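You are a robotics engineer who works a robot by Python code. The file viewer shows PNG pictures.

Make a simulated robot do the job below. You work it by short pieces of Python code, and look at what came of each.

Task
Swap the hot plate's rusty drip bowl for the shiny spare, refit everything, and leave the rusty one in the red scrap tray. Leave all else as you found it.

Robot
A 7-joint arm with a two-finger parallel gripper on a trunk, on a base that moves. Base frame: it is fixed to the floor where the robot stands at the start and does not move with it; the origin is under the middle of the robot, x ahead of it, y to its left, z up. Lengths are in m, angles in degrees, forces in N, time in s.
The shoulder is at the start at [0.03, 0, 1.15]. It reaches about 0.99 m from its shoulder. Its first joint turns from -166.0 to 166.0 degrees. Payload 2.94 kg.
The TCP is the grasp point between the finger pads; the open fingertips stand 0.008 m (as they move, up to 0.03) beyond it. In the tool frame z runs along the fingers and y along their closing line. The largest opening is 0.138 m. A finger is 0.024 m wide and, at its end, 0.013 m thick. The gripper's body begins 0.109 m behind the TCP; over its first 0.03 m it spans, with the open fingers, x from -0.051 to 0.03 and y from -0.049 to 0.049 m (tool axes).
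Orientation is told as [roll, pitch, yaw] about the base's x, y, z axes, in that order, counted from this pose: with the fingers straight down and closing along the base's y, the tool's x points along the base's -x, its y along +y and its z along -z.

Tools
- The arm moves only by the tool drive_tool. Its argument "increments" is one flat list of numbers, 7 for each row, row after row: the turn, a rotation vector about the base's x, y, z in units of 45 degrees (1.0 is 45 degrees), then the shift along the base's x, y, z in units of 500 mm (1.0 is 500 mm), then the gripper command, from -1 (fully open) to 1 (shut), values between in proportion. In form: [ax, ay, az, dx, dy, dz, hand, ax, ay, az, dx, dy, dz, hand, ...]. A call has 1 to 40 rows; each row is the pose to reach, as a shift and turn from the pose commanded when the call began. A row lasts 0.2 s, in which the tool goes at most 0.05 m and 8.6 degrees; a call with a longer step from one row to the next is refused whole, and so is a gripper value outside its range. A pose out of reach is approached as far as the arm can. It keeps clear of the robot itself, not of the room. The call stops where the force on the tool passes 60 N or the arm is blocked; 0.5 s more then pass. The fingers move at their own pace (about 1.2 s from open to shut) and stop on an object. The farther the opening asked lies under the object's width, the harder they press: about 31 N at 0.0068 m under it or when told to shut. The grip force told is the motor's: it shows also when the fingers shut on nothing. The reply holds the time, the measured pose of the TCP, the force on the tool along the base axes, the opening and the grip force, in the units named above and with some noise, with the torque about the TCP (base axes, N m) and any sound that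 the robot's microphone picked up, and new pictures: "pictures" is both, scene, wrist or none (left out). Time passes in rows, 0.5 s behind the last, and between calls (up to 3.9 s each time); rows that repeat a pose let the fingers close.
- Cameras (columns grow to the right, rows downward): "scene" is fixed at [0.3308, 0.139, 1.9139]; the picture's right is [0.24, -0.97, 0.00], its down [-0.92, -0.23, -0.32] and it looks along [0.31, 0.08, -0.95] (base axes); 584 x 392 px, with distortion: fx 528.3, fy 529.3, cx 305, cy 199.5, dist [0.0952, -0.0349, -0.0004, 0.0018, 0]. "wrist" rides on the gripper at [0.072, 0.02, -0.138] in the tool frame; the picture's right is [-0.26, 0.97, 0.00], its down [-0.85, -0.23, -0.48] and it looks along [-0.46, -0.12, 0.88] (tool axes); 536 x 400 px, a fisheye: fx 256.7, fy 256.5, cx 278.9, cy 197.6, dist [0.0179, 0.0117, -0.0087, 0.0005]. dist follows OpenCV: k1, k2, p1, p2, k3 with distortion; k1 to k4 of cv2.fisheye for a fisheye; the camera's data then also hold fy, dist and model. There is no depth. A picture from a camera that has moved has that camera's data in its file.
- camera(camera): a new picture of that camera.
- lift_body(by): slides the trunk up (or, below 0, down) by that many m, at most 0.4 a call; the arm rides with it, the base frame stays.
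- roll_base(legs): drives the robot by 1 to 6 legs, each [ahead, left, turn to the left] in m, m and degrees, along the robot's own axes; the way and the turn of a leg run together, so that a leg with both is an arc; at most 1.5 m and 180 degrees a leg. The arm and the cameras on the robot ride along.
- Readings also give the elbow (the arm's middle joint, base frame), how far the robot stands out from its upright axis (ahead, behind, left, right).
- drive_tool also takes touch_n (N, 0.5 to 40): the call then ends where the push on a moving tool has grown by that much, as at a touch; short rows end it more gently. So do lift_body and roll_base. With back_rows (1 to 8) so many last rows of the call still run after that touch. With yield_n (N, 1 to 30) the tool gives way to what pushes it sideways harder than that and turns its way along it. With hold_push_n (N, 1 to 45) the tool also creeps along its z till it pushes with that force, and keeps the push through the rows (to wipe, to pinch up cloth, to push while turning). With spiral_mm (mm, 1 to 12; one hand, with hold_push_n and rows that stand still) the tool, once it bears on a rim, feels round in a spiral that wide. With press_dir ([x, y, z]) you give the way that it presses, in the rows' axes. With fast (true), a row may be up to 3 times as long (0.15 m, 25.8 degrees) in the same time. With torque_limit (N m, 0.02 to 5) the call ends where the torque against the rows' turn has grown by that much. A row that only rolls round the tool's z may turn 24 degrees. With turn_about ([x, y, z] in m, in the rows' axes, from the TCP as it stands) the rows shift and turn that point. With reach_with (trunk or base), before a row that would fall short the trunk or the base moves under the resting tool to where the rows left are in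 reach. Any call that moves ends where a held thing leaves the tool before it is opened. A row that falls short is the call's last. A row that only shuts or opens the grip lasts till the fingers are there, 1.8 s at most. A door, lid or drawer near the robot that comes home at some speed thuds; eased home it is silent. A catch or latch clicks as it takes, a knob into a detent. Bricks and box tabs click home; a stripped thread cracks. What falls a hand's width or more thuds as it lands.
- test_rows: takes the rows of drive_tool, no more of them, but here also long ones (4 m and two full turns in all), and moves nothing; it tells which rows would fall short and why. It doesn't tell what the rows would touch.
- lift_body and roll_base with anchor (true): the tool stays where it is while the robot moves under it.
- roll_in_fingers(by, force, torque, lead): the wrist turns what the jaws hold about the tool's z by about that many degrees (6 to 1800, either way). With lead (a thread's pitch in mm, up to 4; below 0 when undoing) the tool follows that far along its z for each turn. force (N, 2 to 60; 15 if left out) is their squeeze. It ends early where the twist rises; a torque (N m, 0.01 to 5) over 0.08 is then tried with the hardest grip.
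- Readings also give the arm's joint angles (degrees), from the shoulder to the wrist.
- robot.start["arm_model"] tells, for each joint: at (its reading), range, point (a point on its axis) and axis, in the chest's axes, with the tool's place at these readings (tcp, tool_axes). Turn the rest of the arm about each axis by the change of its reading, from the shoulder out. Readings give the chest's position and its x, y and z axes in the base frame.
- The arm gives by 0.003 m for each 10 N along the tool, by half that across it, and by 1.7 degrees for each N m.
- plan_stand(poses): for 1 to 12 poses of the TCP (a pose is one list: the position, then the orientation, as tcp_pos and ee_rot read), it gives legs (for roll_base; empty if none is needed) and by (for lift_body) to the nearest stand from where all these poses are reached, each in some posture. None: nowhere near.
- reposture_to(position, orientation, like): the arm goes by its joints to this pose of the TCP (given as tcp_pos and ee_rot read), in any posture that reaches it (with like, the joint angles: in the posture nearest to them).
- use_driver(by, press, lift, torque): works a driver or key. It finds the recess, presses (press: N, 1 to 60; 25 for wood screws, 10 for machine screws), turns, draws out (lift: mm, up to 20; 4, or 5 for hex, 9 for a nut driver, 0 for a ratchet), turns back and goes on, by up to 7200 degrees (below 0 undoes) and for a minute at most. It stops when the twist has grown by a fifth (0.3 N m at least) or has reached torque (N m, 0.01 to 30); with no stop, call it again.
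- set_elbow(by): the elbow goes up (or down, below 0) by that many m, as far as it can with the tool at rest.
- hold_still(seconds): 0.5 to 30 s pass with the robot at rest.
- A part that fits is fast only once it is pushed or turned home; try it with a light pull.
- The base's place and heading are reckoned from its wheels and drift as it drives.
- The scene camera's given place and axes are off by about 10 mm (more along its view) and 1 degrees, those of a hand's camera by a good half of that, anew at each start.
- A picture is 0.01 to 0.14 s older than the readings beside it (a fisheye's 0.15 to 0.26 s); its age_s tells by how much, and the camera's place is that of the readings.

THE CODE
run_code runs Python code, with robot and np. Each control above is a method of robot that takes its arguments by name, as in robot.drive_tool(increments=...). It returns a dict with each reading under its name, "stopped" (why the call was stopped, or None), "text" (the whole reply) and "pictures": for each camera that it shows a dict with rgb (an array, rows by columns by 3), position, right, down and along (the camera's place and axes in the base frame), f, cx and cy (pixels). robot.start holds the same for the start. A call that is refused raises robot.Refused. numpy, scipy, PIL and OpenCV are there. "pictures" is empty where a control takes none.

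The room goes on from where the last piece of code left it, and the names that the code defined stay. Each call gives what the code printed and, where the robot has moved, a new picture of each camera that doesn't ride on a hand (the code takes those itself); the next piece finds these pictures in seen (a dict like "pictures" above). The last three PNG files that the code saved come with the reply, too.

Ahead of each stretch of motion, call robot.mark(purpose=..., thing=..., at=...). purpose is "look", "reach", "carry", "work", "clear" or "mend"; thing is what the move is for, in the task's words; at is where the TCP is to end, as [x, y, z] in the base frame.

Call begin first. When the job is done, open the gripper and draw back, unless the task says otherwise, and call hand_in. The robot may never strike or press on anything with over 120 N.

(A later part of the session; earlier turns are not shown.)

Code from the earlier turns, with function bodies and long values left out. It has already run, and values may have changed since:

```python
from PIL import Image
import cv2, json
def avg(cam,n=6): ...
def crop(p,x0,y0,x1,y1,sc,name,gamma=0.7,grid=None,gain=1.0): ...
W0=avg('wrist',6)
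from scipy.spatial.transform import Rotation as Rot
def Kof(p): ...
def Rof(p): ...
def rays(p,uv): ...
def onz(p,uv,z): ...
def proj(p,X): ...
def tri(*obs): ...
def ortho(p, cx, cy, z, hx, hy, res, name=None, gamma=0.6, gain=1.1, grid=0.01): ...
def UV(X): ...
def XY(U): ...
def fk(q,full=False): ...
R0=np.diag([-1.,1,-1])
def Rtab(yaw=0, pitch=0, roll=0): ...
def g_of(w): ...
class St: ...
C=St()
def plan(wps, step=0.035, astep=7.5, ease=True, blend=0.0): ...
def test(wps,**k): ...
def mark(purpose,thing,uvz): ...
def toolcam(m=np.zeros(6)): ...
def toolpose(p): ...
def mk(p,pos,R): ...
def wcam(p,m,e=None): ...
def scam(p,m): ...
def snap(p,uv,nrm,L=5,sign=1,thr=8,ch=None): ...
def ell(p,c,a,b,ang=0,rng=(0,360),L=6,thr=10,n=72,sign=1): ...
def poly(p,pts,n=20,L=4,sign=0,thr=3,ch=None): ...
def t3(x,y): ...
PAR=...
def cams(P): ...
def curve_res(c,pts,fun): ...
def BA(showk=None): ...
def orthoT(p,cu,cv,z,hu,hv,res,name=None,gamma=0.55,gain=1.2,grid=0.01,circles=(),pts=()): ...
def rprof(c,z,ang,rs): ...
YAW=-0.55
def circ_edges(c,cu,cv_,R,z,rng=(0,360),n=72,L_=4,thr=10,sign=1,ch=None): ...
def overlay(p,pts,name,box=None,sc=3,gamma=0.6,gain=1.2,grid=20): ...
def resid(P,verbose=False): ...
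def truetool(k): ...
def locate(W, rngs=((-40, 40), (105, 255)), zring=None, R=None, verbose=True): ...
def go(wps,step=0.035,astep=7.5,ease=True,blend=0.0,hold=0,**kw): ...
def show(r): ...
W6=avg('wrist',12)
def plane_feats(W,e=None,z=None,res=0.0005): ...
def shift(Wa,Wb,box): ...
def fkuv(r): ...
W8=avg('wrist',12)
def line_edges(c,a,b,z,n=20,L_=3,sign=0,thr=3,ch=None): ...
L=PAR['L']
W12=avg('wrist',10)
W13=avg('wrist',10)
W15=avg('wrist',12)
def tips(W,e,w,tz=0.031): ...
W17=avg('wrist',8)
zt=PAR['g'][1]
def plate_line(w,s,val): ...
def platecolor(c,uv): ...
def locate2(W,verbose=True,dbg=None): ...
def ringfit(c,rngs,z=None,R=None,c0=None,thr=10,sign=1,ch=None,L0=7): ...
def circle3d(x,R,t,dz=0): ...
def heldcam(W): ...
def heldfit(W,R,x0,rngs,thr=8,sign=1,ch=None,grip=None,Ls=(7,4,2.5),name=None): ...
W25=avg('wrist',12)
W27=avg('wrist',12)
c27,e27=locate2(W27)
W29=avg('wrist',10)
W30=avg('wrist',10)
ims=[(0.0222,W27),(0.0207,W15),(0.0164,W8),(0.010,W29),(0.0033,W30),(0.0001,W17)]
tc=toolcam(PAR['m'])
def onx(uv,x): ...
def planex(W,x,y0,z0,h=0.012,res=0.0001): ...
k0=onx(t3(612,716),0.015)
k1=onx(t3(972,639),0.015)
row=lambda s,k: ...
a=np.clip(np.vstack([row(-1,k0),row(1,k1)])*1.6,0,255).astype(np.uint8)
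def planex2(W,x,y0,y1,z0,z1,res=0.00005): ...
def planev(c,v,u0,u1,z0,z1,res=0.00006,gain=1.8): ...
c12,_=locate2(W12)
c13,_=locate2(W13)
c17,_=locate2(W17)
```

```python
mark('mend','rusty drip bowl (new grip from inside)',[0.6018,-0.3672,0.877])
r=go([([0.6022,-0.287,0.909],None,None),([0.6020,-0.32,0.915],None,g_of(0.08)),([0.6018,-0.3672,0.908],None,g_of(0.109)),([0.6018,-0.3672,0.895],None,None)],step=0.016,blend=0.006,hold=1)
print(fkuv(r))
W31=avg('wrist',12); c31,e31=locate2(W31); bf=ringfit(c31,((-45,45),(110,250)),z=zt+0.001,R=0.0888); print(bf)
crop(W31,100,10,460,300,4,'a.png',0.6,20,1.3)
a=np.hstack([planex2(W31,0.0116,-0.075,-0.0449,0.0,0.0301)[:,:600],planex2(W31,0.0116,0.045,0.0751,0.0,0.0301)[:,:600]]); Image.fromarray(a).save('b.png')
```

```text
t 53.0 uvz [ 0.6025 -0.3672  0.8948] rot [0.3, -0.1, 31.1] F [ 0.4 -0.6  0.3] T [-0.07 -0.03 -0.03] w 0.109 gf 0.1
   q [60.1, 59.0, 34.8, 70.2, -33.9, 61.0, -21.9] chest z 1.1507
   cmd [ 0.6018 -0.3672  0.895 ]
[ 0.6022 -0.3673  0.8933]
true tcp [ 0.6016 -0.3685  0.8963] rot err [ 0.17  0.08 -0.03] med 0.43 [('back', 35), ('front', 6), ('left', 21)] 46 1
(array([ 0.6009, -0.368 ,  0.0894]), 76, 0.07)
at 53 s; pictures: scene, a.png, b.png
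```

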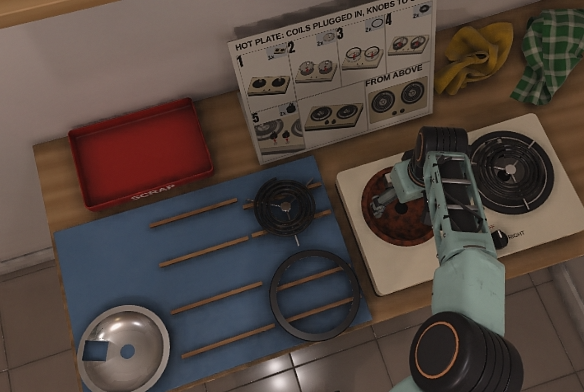

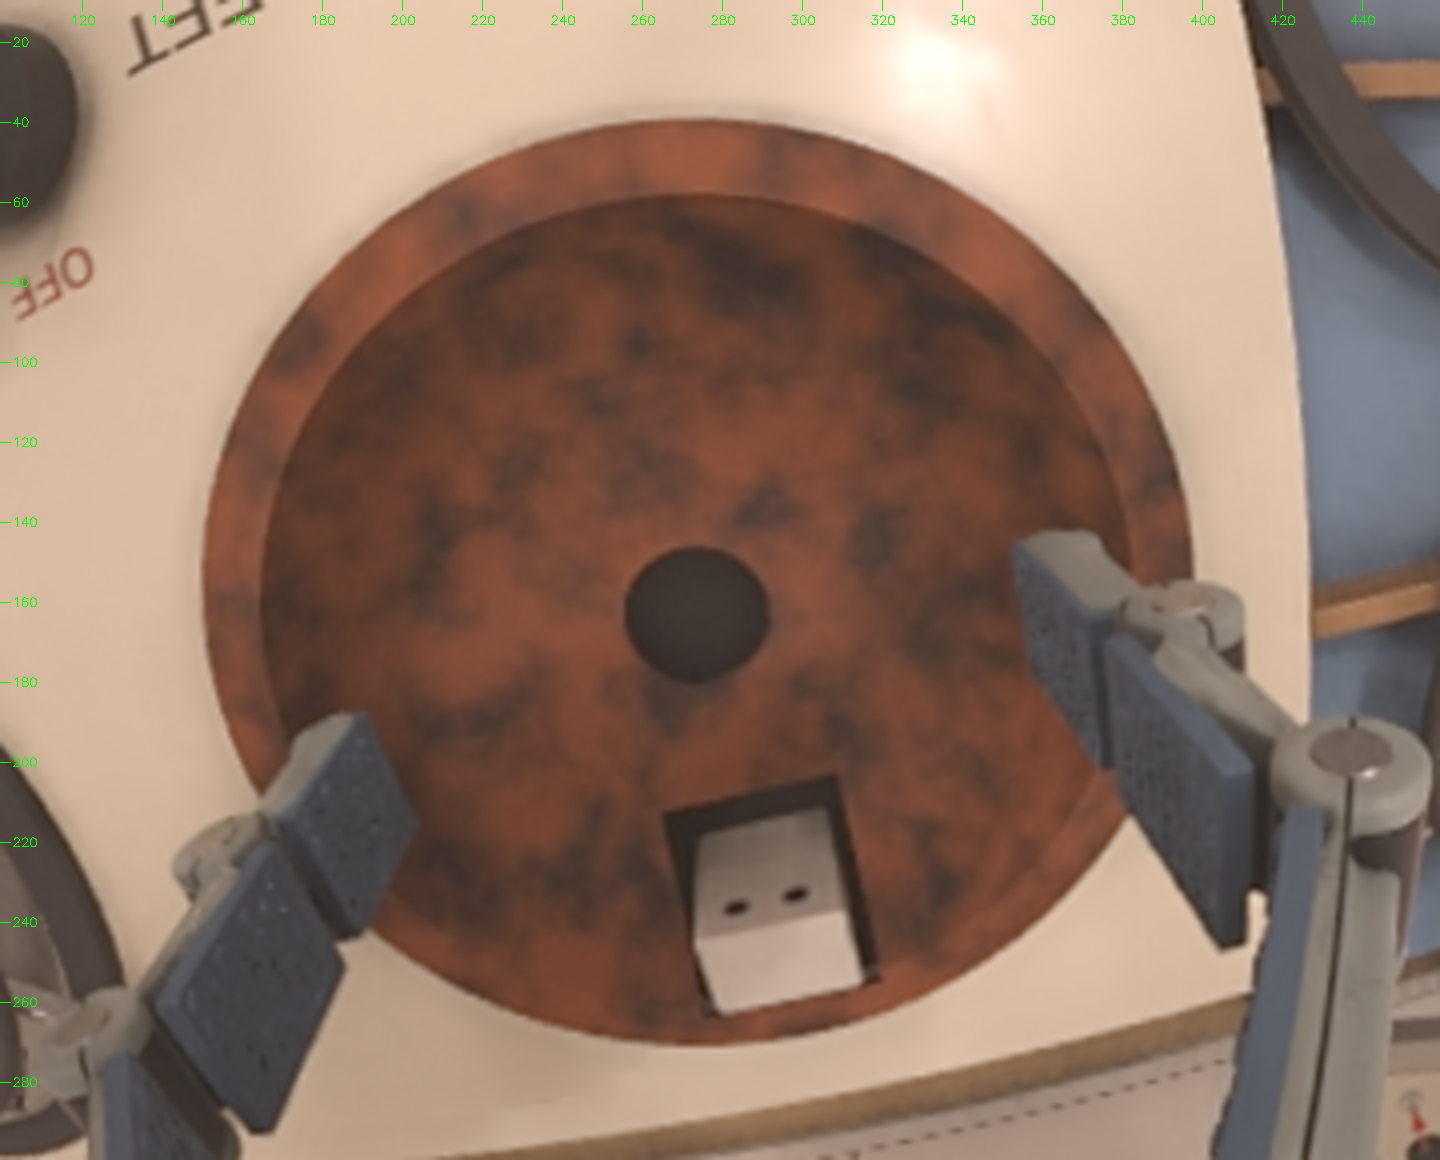

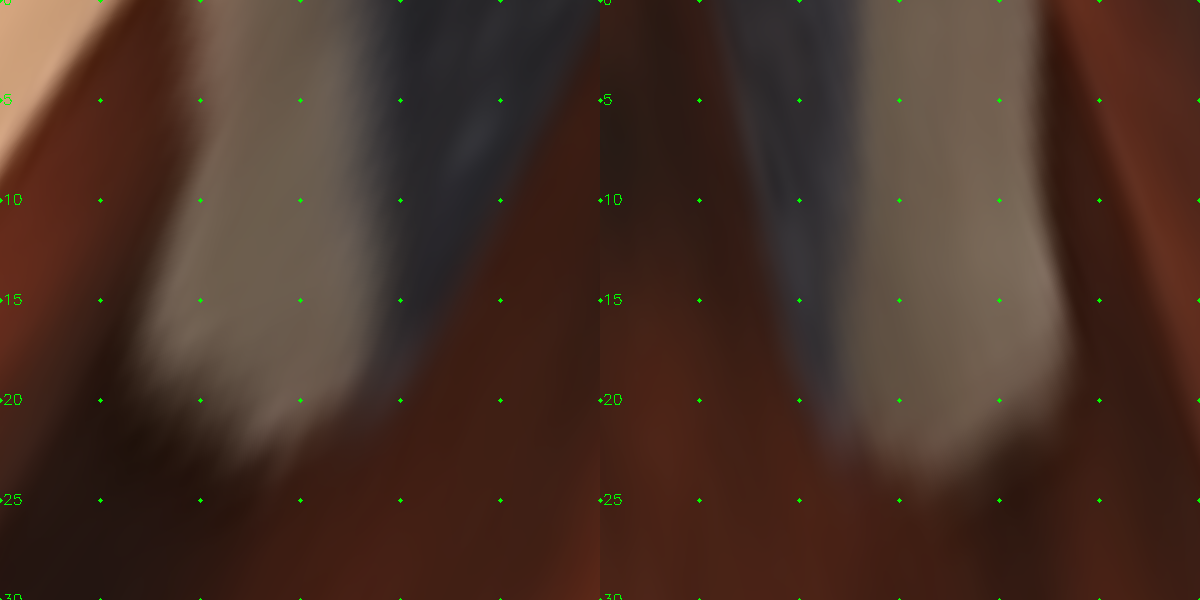

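```python
mark('reach','rusty drip bowl',[0.6015,-0.367,0.877])
r=go([([0.6015,-0.3669,0.8768],None,None)],step=0.004,touch_n=3.5)
print(fkuv(r))
W32=avg('wrist',6)
r=go([(None,None,g_of(0.1225))],hold=2)
print(fkuv(r))
W33=avg('wrist',10); c33,e33=locate2(W33); bf=ringfit(c33,((-45,45),(110,250)),z=zt+0.001,R=0.0888); print(bf)
crop(W33,100,10,460,300,4,'a.png',0.6,20,1.3)
```

```text
t 55.0 uvz [ 0.6023 -0.3666  0.8792] rot [0.0, -0.1, 31.1] F [-0.1  0.9  2.2] T [-0.01  0.02 -0.01] w 0.109 gf 0.1
   q [59.8, 60.0, 34.0, 70.6, -34.3, 59.1, -21.4] chest z 1.1507
   >> stopped in row 6: the force on the tool changed by as much as was asked; the commanded pose now lies on the row's line, as far along as the tool got
   cmd [ 0.6015 -0.3669  0.8792]
[ 0.6027 -0.368   0.8788]
t 55.9 uvz [ 0.6013 -0.3673  0.8782] rot [-0.1, 0.0, 31.0] F [-0.1 -0.2  1.5] T [-0.    0.04 -0.01] w 0.1223 gf 0.0
   q [59.8, 60.0, 34.0, 70.7, -34.4, 59.0, -21.4] chest z 1.1507
   >> mean force: [-0.26, -0.07, 0.84]
   cmd [ 0.6015 -0.3669  0.8792]
[ 0.6026 -0.3679  0.8783]
true tcp [ 0.6011 -0.3686  0.8777] rot err [ 0.08 -0.02 -0.06] med 0.29 [('back', 34), ('front', 3), ('left', 20)] 34 1
(array([ 0.6011, -0.3683,  0.0894]), 76, 0.08)
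at 56 s; pictures: scene, a.png
```

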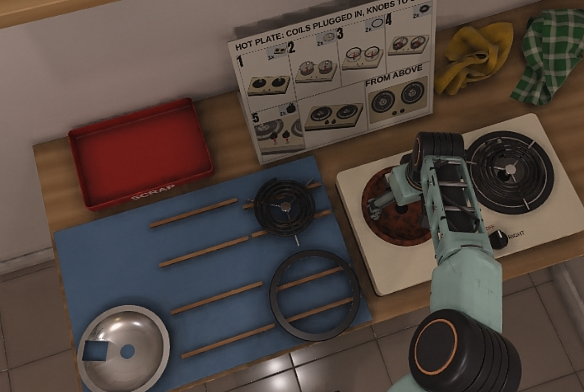

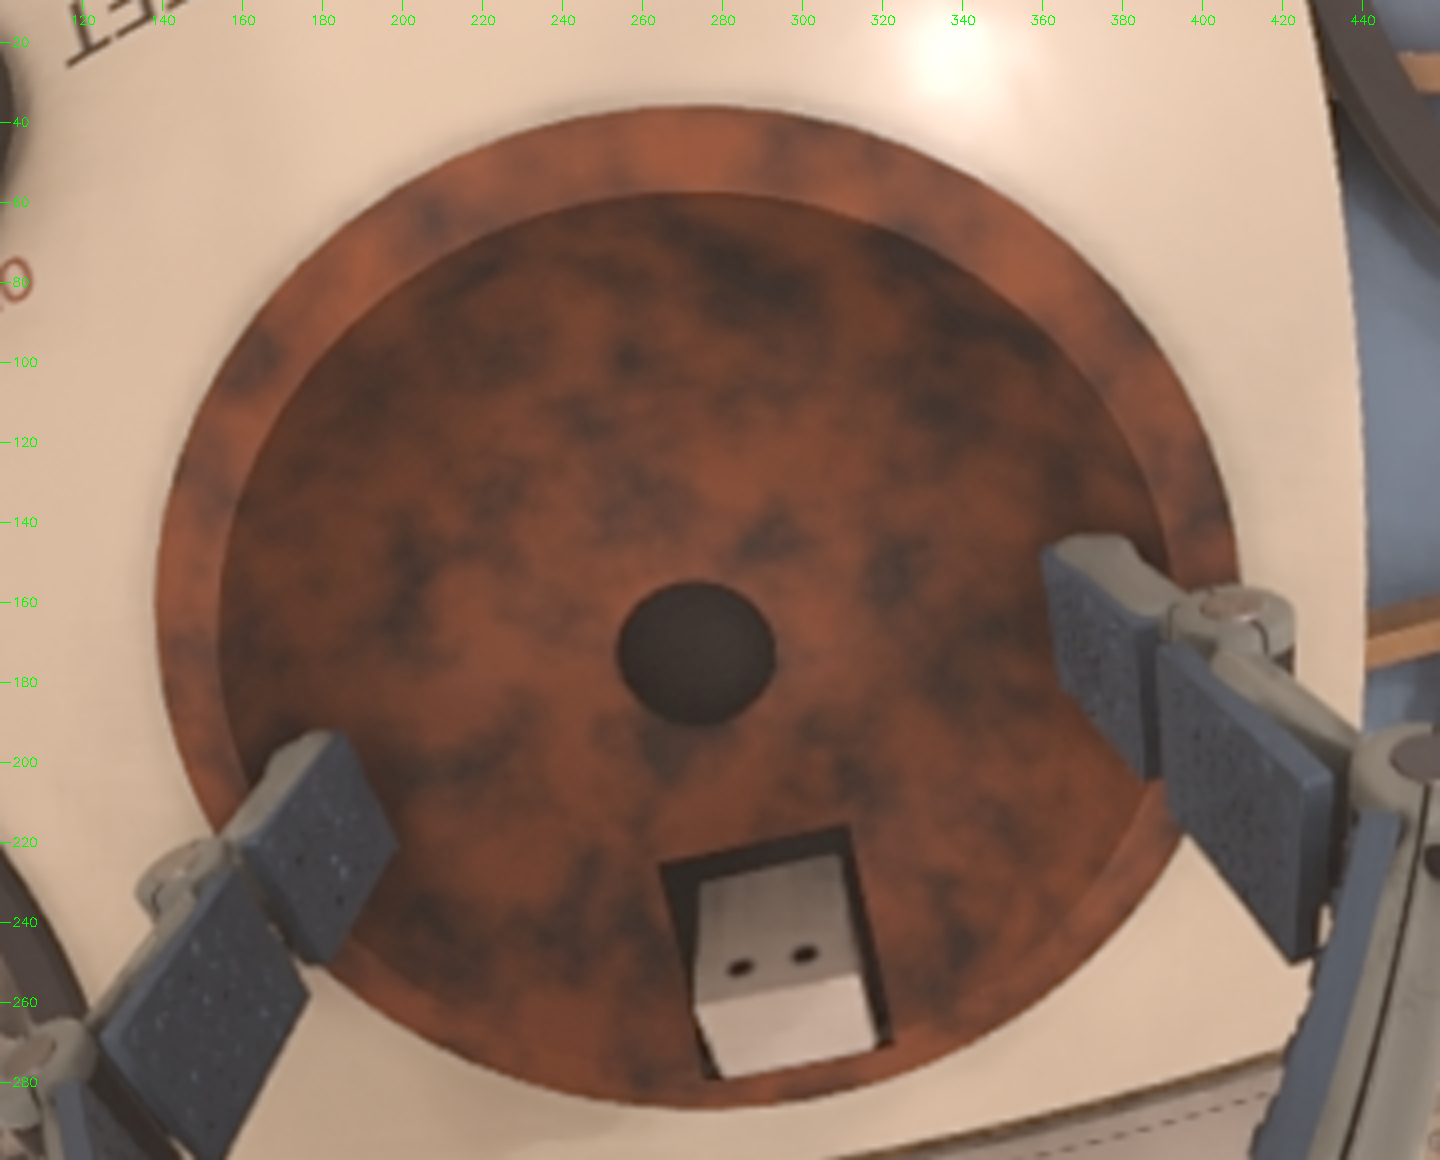

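```python
def side(W,res=0.00016):
    Y,Z=np.meshgrid(np.arange(-0.1,0.1,res),np.arange(-0.085,0.04,res)); uv=proj(tc,np.c_[np.full(Y.size,0.012),Y.ravel(),Z.ravel()]).astype(np.float32)
    a=np.clip(cv2.remap(W['rgb'].astype(np.float32),uv[:,0].reshape(Y.shape),uv[:,1].reshape(Y.shape),cv2.INTER_CUBIC)*1.5,0,255).astype(np.uint8)
    for z in np.arange(-0.08,0.04,0.01):
        i=int((z+0.085)/res); cv2.putText(a,'%.0f'%(z*1000),(2,i+4),0,0.45,(0,255,0),1)
        for y in np.arange(-0.09,0.1,0.01): cv2.circle(a,(int((y+0.1)/res),i),1,(0,255,0),-1); cv2.putText(a,'%.0f'%(y*1000),(int((y+0.1)/res)-10,12),0,0.4,(0,255,0),1)
    return a
Image.fromarray(np.vstack([side(W31),side(W33)])).save('a.png')
print(onx((189.5,187),0.0116),onx((352,145),0.0116)); print(onx((184.5,192),0.0116),onx((359.5,147),0.0116))
```

```text
[ 0.0116 -0.0565  0.0214] [0.0116 0.0555 0.0227]
[ 0.0116 -0.0581  0.0147] [0.0116 0.0587 0.0163]
at 56 s; pictures: a.png
```

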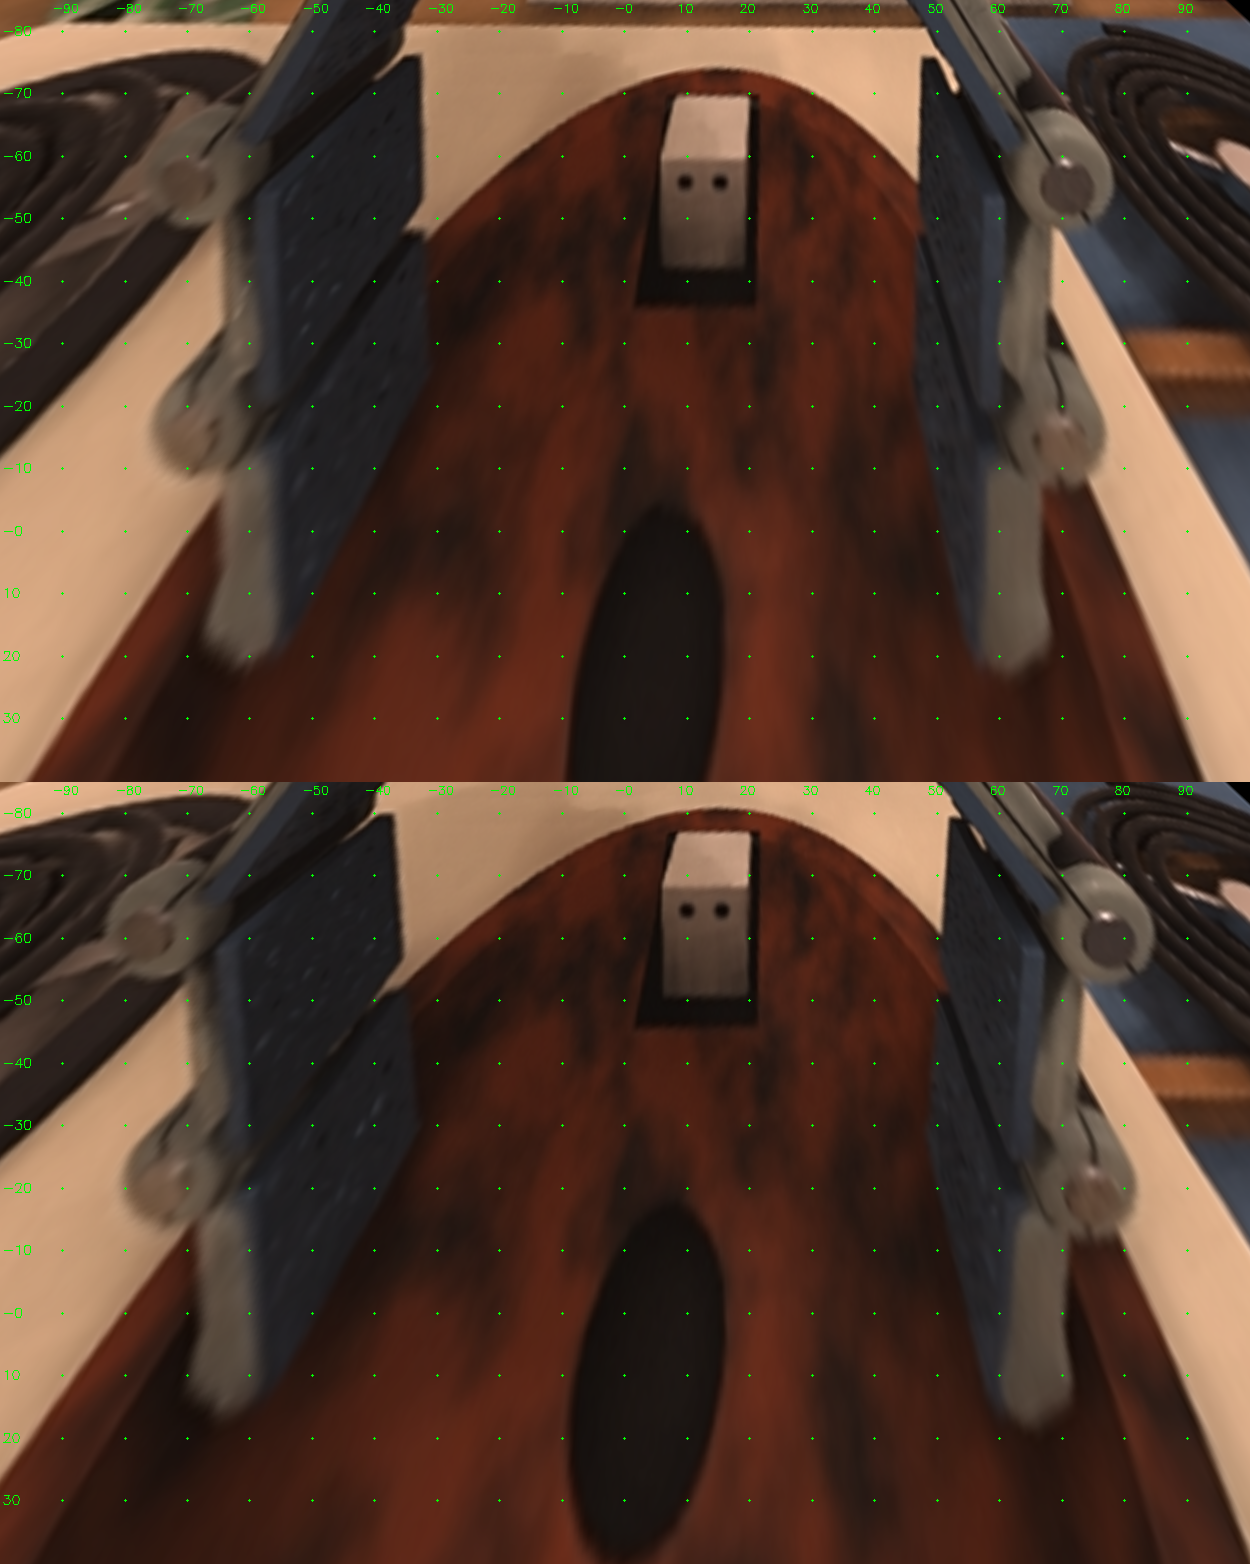

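```python
r=go([([0.6015,-0.3669,0.8755],None,None),([0.6015,-0.3669,0.8675],None,-1)],step=0.003,touch_n=9,hold=3)
print(fkuv(r))
W34=avg('wrist',8)
mark('carry','rusty drip bowl to the scrap tray',[0.90,0.12,0.84])
r=go([(UV(C.p)+[0,0,0.004],None,-1)],step=0.002,hold=3)
print(fkuv(r))
W35=avg('wrist',8)
for W in(W34,W35):
    c,e=locate2(W); print(ringfit(c,((-45,45),(110,250)),z=zt+0.001,R=0.0888))
Image.fromarray(np.vstack([side(W34),side(W35)])).save('a.png')
```

```text
t 57.9 uvz [ 0.6022 -0.3668  0.8687] rot [0.0, 0.2, 31.0] F [-0.2 -0.3  3.3] T [-0.    0.04  0.02] w 0.137 gf 0.9
   q [59.3, 61.0, 33.4, 70.4, -34.6, 58.5, -21.3] chest z 1.1507
   >> mean force: [-0.02, 0.06, 3.39]
   cmd [ 0.6015 -0.3669  0.8675]
[ 0.6025 -0.367   0.8677]
t 59.4 uvz [ 0.6016 -0.3663  0.8695] rot [-0.1, 0.1, 31.0] F [ 1.1 -0.2  1. ] T [-0.03  0.02 -0.01] w 0.1367 gf 0.0
   q [59.4, 60.7, 33.4, 70.4, -34.4, 58.6, -21.3] chest z 1.1507
   >> mean force: [0.18, 0.05, 0.98]
   cmd [ 0.6015 -0.3669  0.8715]
[ 0.6024 -0.3681  0.8708]
true tcp [ 0.6009 -0.368   0.8671] rot err [0.   0.   0.05] med 0.25 [('back', 34), ('left', 20)] 23 1
(array([ 0.6012, -0.3683,  0.0894]), 76, 0.07)
true tcp [ 0.6012 -0.3681  0.87  ] rot err [ 0.09 -0.08 -0.07] med 0.26 [('back', 34), ('left', 20)] 24 1
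(array([ 0.6013, -0.3684,  0.0895]), 76, 0.06)
at 59 s; pictures: scene, a.png
```

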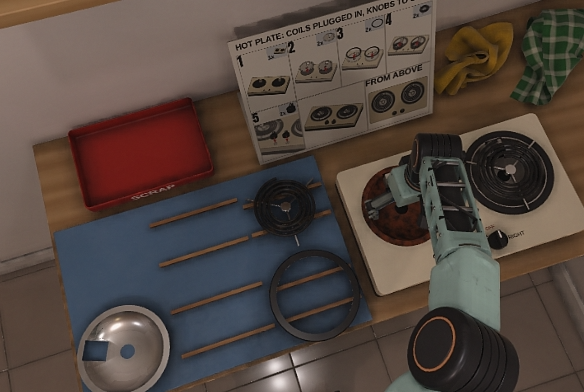

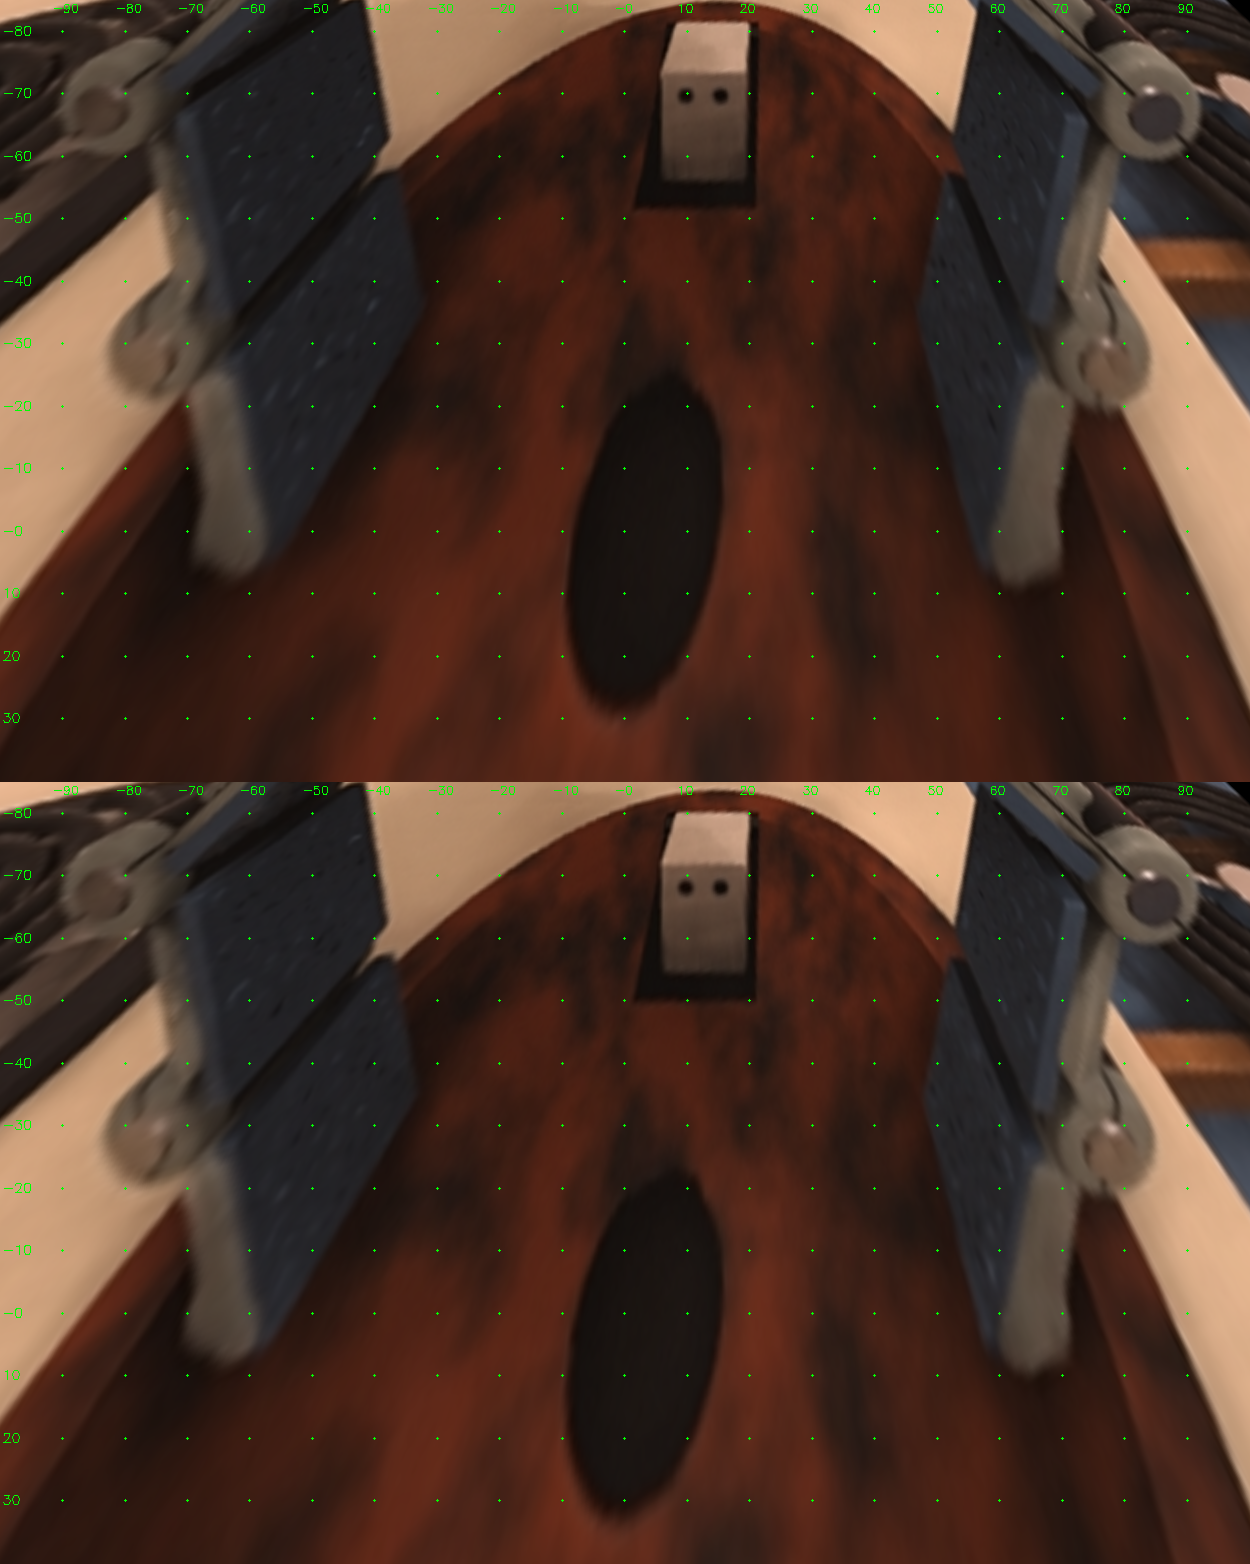

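```python
c34,_=locate2(W34); c35,_=locate2(W35)
crop(W35,245,145,335,295,9,'a.png',0.6,5,1.5)
for nm,c in(('W31',c31),('W35',c35),('W27',c27),('W17',c17)):
    for z in(0.8435,0.8455): print(nm,z,ringfit(c,((0,360),),z=z,R=0.0138,thr=4,L0=5))
def onu(c,uv,u):
    d=UV(rays(c,uv)[0]); p=UV(c['position']); return p+d*(u-p[0])/d[0]
print('socket base W33',onu(c33,(292,226),0.656),'top',onu(c33,(293,256.5),0.656))
print('socket base W31',onu(c31,(289.5,214.3),0.656),'top',onu(c31,(291.5,240.3),0.656))
```

```text
true tcp [ 0.6009 -0.368   0.8671] rot err [0.   0.   0.05] med 0.25 [('back', 34), ('left', 20)] 23 1
true tcp [ 0.6012 -0.3681  0.87  ] rot err [ 0.09 -0.08 -0.07] med 0.26 [('back', 34), ('left', 20)] 24 1
W31 0.8435 (array([ 0.6007, -0.3679,  0.014 ]), 104, 0.08)
W31 0.8455 (array([ 0.6   , -0.3677,  0.0139]), 104, 0.07)
W35 0.8435 (array([ 0.601 , -0.3683,  0.0141]), 102, 0.07)
W35 0.8455 (array([ 0.6001, -0.368 ,  0.0139]), 102, 0.07)
W27 0.8435 (array([ 0.6005, -0.3674,  0.014 ]), 104, 0.1)
W27 0.8455 (array([ 0.5998, -0.3664,  0.0139]), 104, 0.09)
W17 0.8435 (array([ 0.6006, -0.3672,  0.0139]), 104, 0.1)
W17 0.8455 (array([ 0.5999, -0.3661,  0.0137]), 104, 0.1)
socket base W33 [ 0.656  -0.3684  0.8314] top [ 0.656  -0.3692  0.8696]
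socket base W31 [ 0.656  -0.3693  0.831 ] top [ 0.656  -0.3692  0.8693]
at 59 s; pictures: a.png
```

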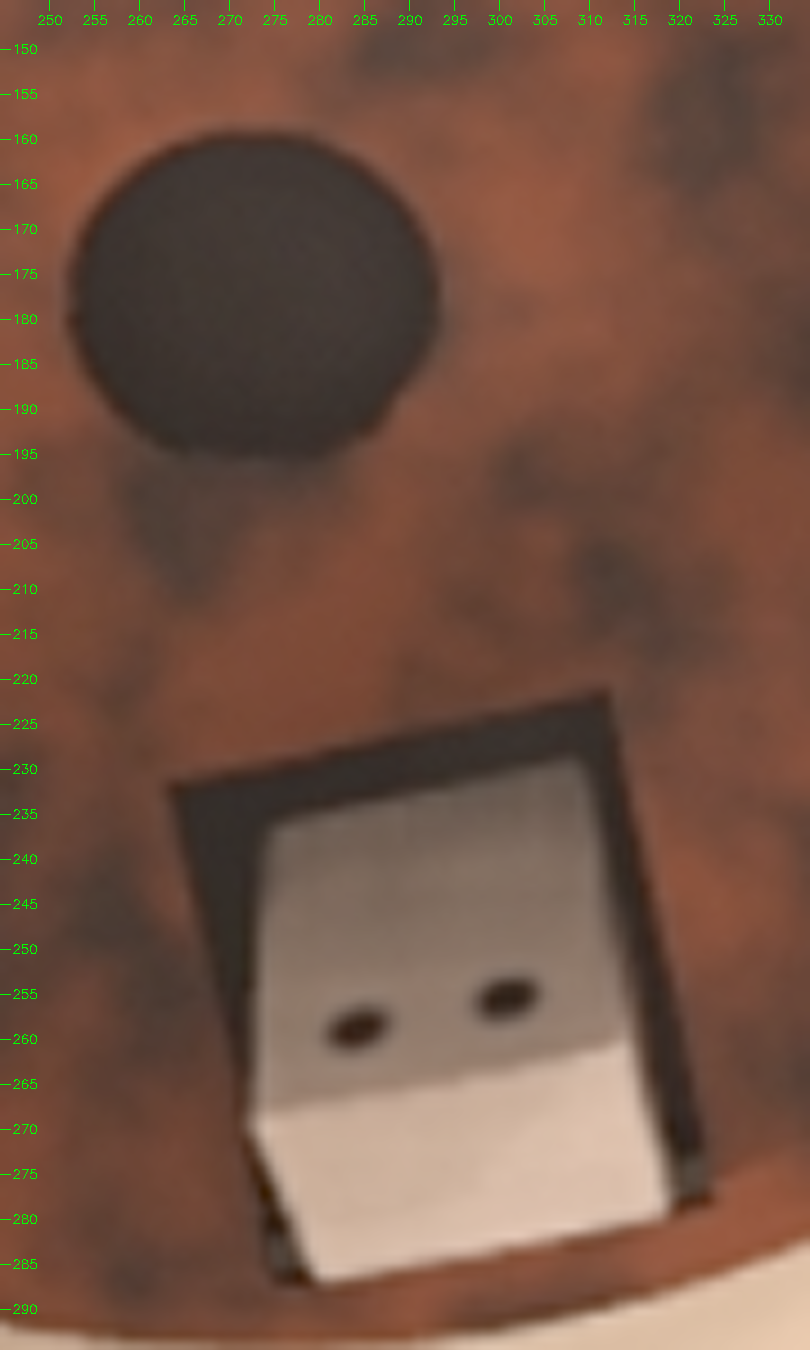

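```python
PHI=18.5; ph=np.radians(PHI); dz_=np.array([0,np.sin(ph),-np.cos(ph)]); dy_=np.array([0,np.cos(ph),np.sin(ph)])
HOLE=np.array([0.6010,-0.3682,0.8432]); OFF=np.array([0.0006,0.0012,0.0006])  # cmd - true
Rb=Rtab(YAW,0,PHI)
Rm=UV((Rb.as_matrix()@R0).T).T
pre=HOLE-Rm@np.array([0,-0.0519,0.0268+0.010])+OFF; print(pre)
mark('mend','rusty drip bowl (new grip: centre hole and rim)',pre+0.014*dz_)
wp=[([0.6015,-0.3665,0.886],None,g_of(0.134)),(pre-0.008*dz_,Rb,g_of(0.0895)),(pre,None,None)]
test(wp,step=0.014,astep=4.5,blend=0.004)
r=go(wp,step=0.014,astep=4.5,blend=0.004,hold=3)
print(fkuv(r))
W36=avg('wrist',12); c36,e36=locate2(W36); print(ringfit(c36,((-45,45),(110,250)),z=zt+0.001,R=0.0888))
crop(W36,100,10,460,300,4,'a.png',0.6,20,1.3)
crop(W36,165,145,245,235,13,'b.png',0.6,5,1.6)
```

```text
[ 0.6021 -0.3295  0.8952]
7 every row is in reach
t 61.5 uvz [ 0.6027 -0.3297  0.8942] rot [18.2, 0.4, 31.1] F [ 0.7 -0.1 -0.6] T [-0.02 -0.03  0.03] w 0.0897 gf 0.0
   q [62.2, 66.9, 39.8, 58.6, -23.2, 75.5, -30.8] chest z 1.1507
   >> mean force: [0.13, -0.19, -0.18]
   cmd [ 0.6021 -0.3295  0.8952]
[ 0.6026 -0.33    0.8931]
true tcp [ 0.6013 -0.3313  0.8933] rot err [ 0.12  0.09 -0.1 ] med 0.24 [('back', 29), ('left', 23)] 25 2
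(array([ 0.6007, -0.3679,  0.0894]), 75, 0.08)
at 62 s; pictures: scene, a.png, b.png
```

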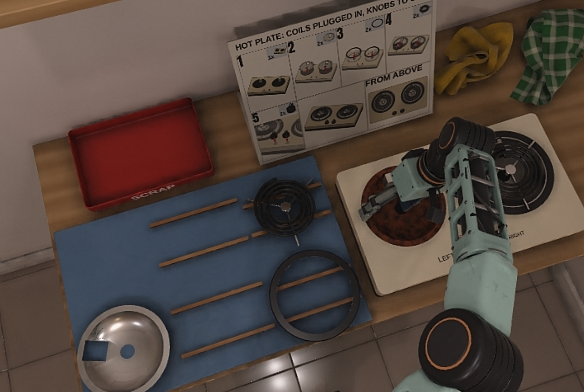

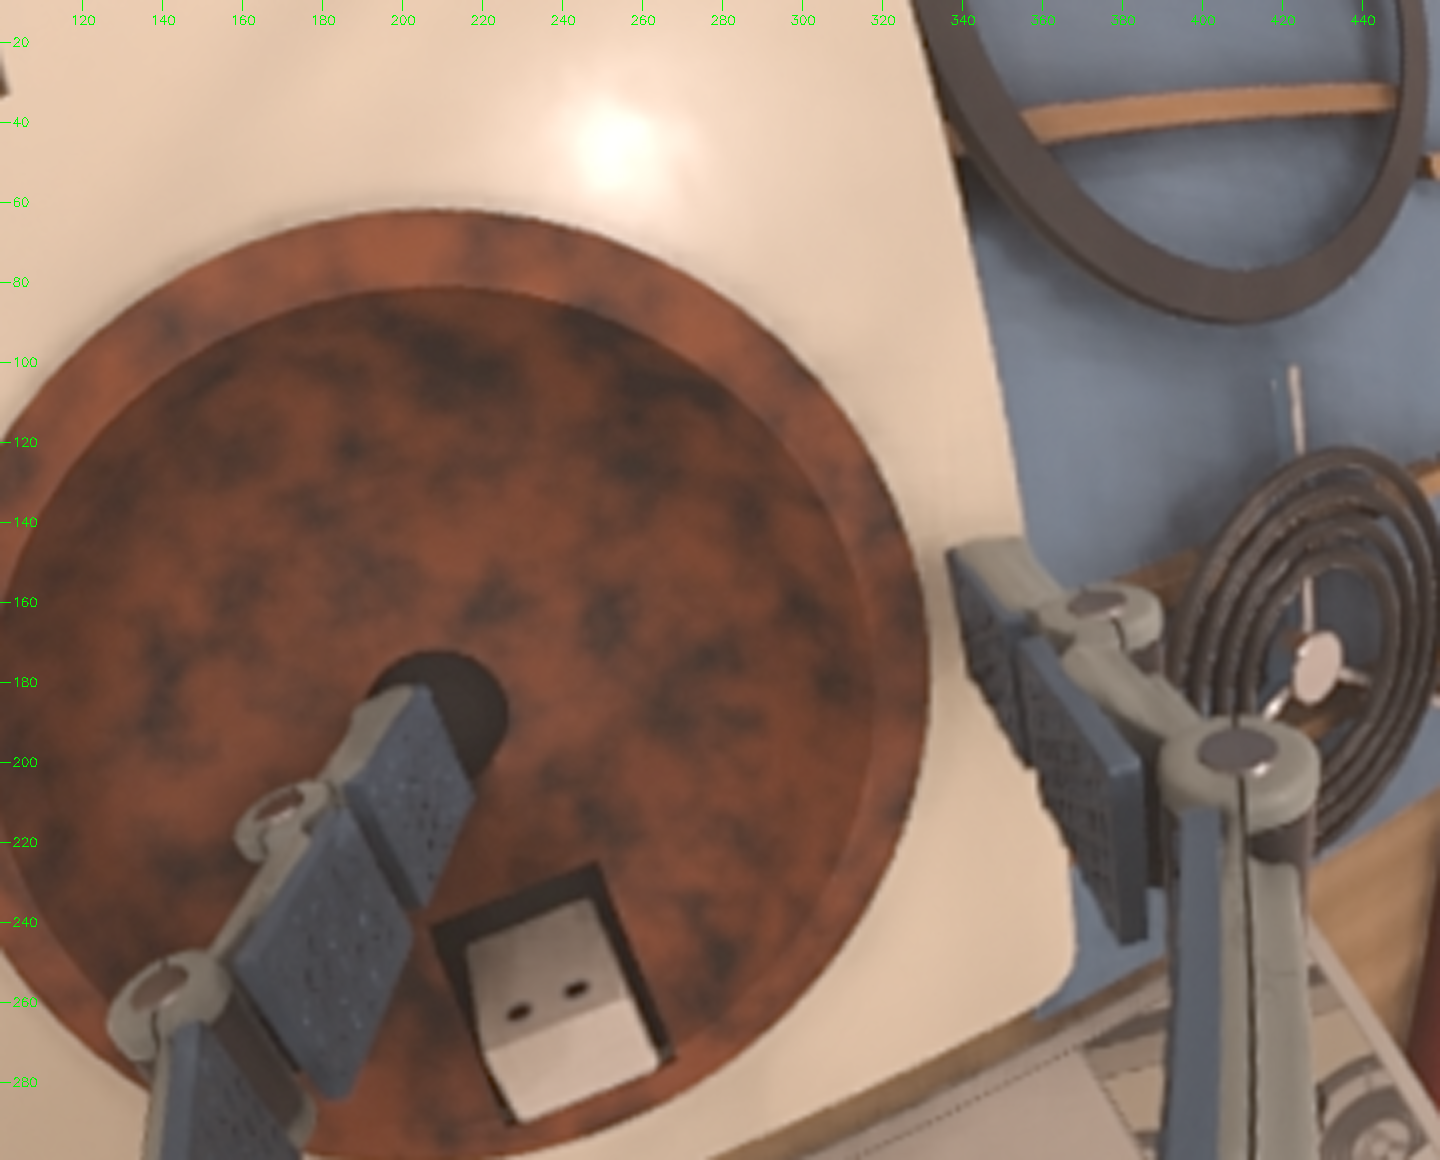

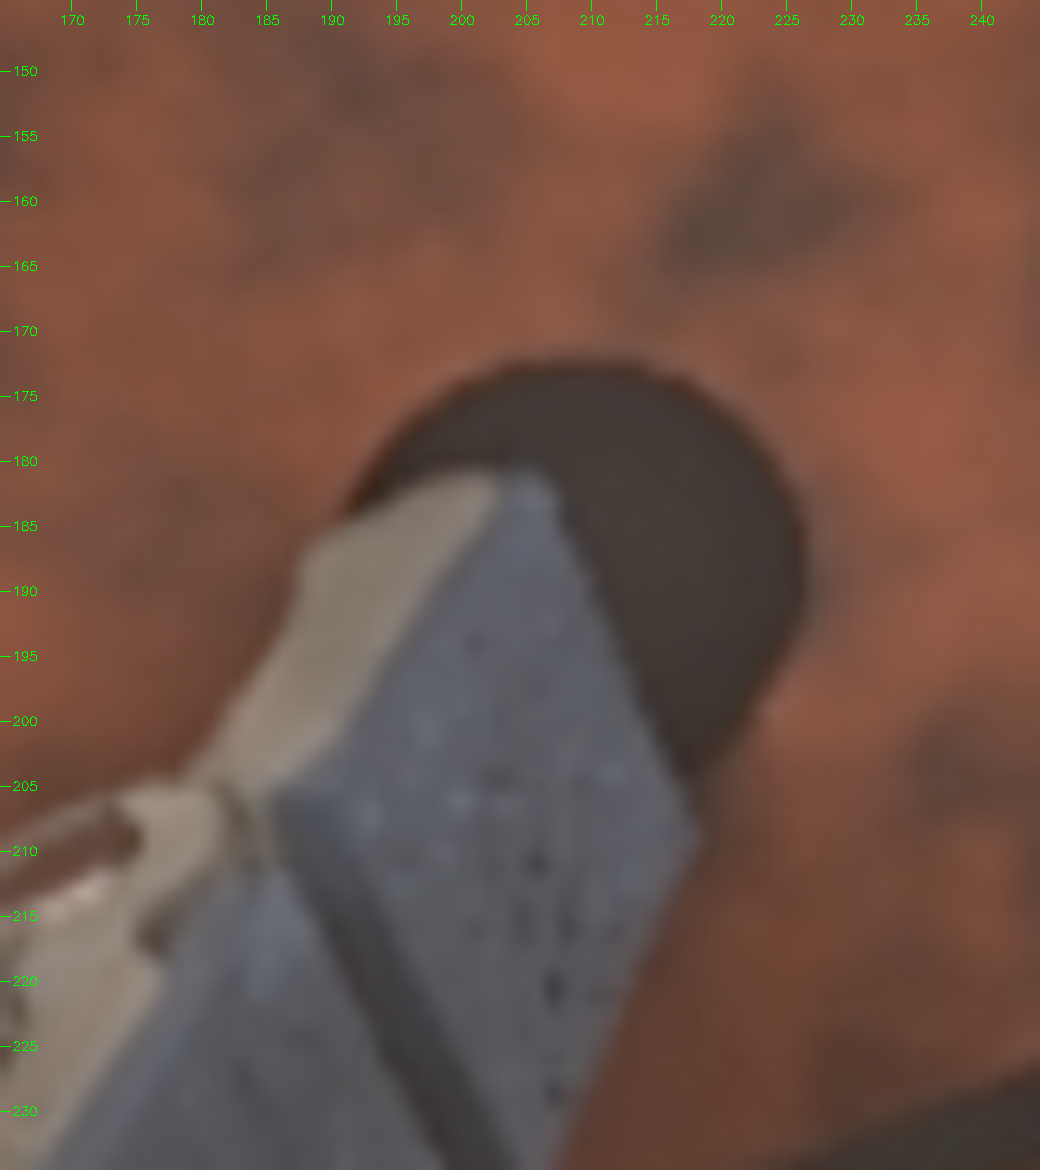

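```python
A=onx((206.5,180.3),0.0116); B=onx((218.7,208.7),-0.0116); Bk=onx((188.3,186.7),0.0116); O=onx((335.5,147.3),0.0116); print(A,B,Bk,O)
hf=ringfit(c36,((20,230),),z=0.8432,R=0.014,thr=4,L0=4); print(hf)
t,Rt=toolpose(W36); Rt=Rot.from_rotvec(e36[3:]).as_matrix()@Rt; t=t+e36[:3]
Ht=Rt.T@(XY(np.r_[hf[0][:2],0.8432])-t); print('hole in tool',Ht)
Et=Rt.T@(XY([0.6007,-0.3679+0.0892,zt+0.0015])-t); print('edge in tool',Et)
print('tool z',UV(Rt[:,2]))
```

```text
[ 0.0116 -0.0443  0.0252] [-0.0116 -0.044   0.0245] [ 0.0116 -0.058   0.0227] [0.0116 0.0451 0.0254]
(array([ 0.6004, -0.3679,  0.0139]), 70, 0.08)
hole in tool [ 0.0001 -0.0504  0.0361]
edge in tool [0.0007 0.0419 0.0409]
tool z [-0.0068  0.3146 -0.9492]
at 62 s; pictures: none, as the robot has not moved
```

```python
tz=UV(Rt[:,2]); P0=UV(C.p).copy()
mark('reach','rusty drip bowl',P0+0.018*tz)
r=go([(P0+0.022*tz,None,None)],step=0.003,touch_n=5)
print(fkuv(r),'travel',(UV(C.p)-P0)@tz)
W37=avg('wrist',12); c37,e37=locate2(W37); print(ringfit(c37,((-45,45),(110,250)),z=zt+0.001,R=0.0888))
crop(W37,150,110,390,260,6,'a.png',0.6,10,1.5)
```

```text
t 63.2 uvz [ 0.6028 -0.3281  0.8892] rot [18.1, 0.2, 31.0] F [ 0.3 -0.8  2.4] T [-0.09 -0.04 -0.07] w 0.0897 gf 0.2
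   q [62.2, 67.0, 39.6, 59.1, -23.1, 74.6, -30.6] chest z 1.1507
   >> stopped in row 6: the force on the tool changed by as much as was asked; the commanded pose now lies on the row's line, as far along as the tool got
   cmd [ 0.6021 -0.3275  0.8894]
[ 0.6036 -0.329   0.889 ] travel 0.0060832916458228945
true tcp [ 0.6018 -0.3296  0.8884] rot err [-0.27  0.03 -0.02] med 0.24 [('back', 28), ('left', 22)] 23 2
(array([ 0.6009, -0.3675,  0.0894]), 75, 0.07)
at 63 s; pictures: scene, a.png
```

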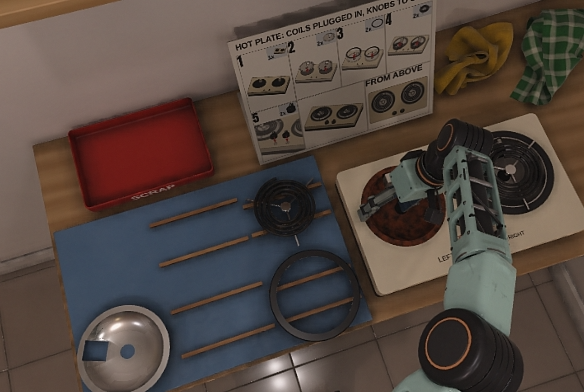

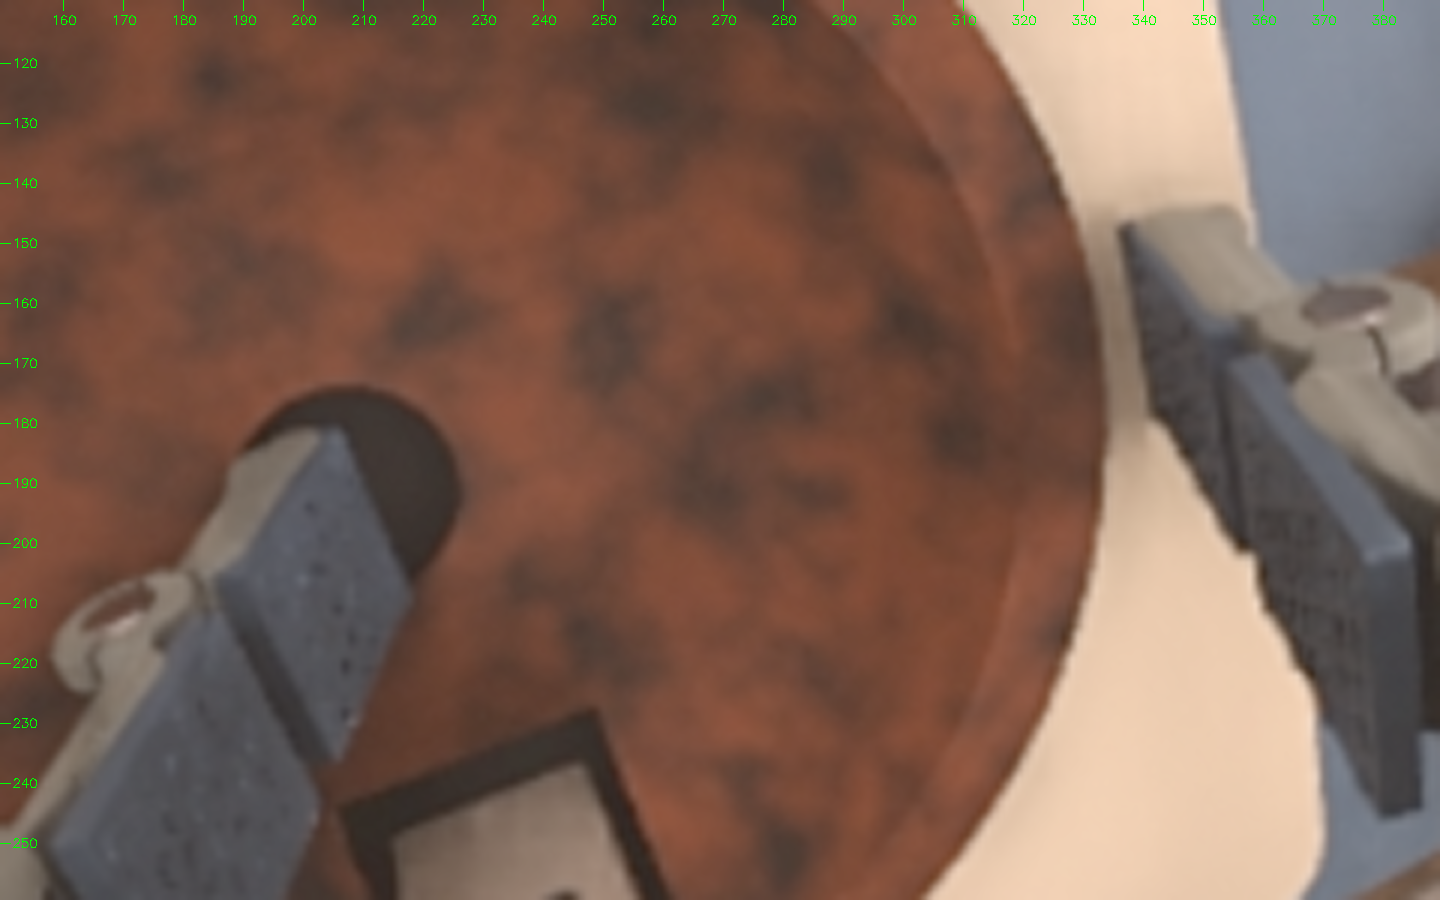

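```python
mark('mend','rusty drip bowl (grip at its rim)',[0.6015,-0.2871,0.8975])
Rb=Rtab(YAW,0,5.0)
wp=[(UV(C.p)+[0,0.002,0.022],Rtab(YAW,0,15),g_of(0.075)),([0.6015,-0.2871,0.919],Rb,g_of(0.018)),([0.6015,-0.2871,0.905],None,None)]
r=go(wp,step=0.012,astep=4,blend=0.005,hold=2)
print(fkuv(r))
def tpts(W,e,pts):
    t,Rt=toolpose(W); Rt=Rot.from_rotvec(e[3:]).as_matrix()@Rt; return UV(t+e[:3]+np.array(pts)@Rt.T)
def rimstate(W,w):
    c,e=locate2(W); bf=ringfit(c,((-180,-10),(115,180)),z=zt+0.001,R=0.0888); print(bf)
    fp=tpts(W,e,[[0.0116,-w/2,0.0306],[-0.0116,-w/2,0.0306],[0,w/2,0.0306]]); print('r',np.linalg.norm(fp[:,:2]-bf[0][:2],axis=1),'z',fp[:,2]-zt); return c,e
W38=avg('wrist',10); rimstate(W38,r['width'])
crop(W38,200,110,320,225,8,'a.png',0.6,10,1.6)
```

```text
t 65.2 uvz [ 0.6021 -0.2875  0.9048] rot [5.0, 0.0, 31.0] F [0.6 0.6 0. ] T [0.03 0.02 0.01] w 0.0176 gf 0.0
   q [59.0, 53.2, 35.8, 81.2, -28.4, 58.0, -17.8] chest z 1.1507
   >> mean force: [0.31, 0.21, -0.02]
   cmd [ 0.6015 -0.2871  0.905 ]
[ 0.6028 -0.2864  0.9035]
true tcp [ 0.6006 -0.2871  0.9039] rot err [ 0.08 -0.05 -0.  ] med 0.2 [('back', 34), ('front', 10), ('left', 17)] 36 1
(array([ 0.6007, -0.3679,  0.0896]), 74, 0.08)
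r [0.0758 0.0755 0.0923] z [0.0065 0.0065 0.008 ]
at 65 s; pictures: scene, a.png
```

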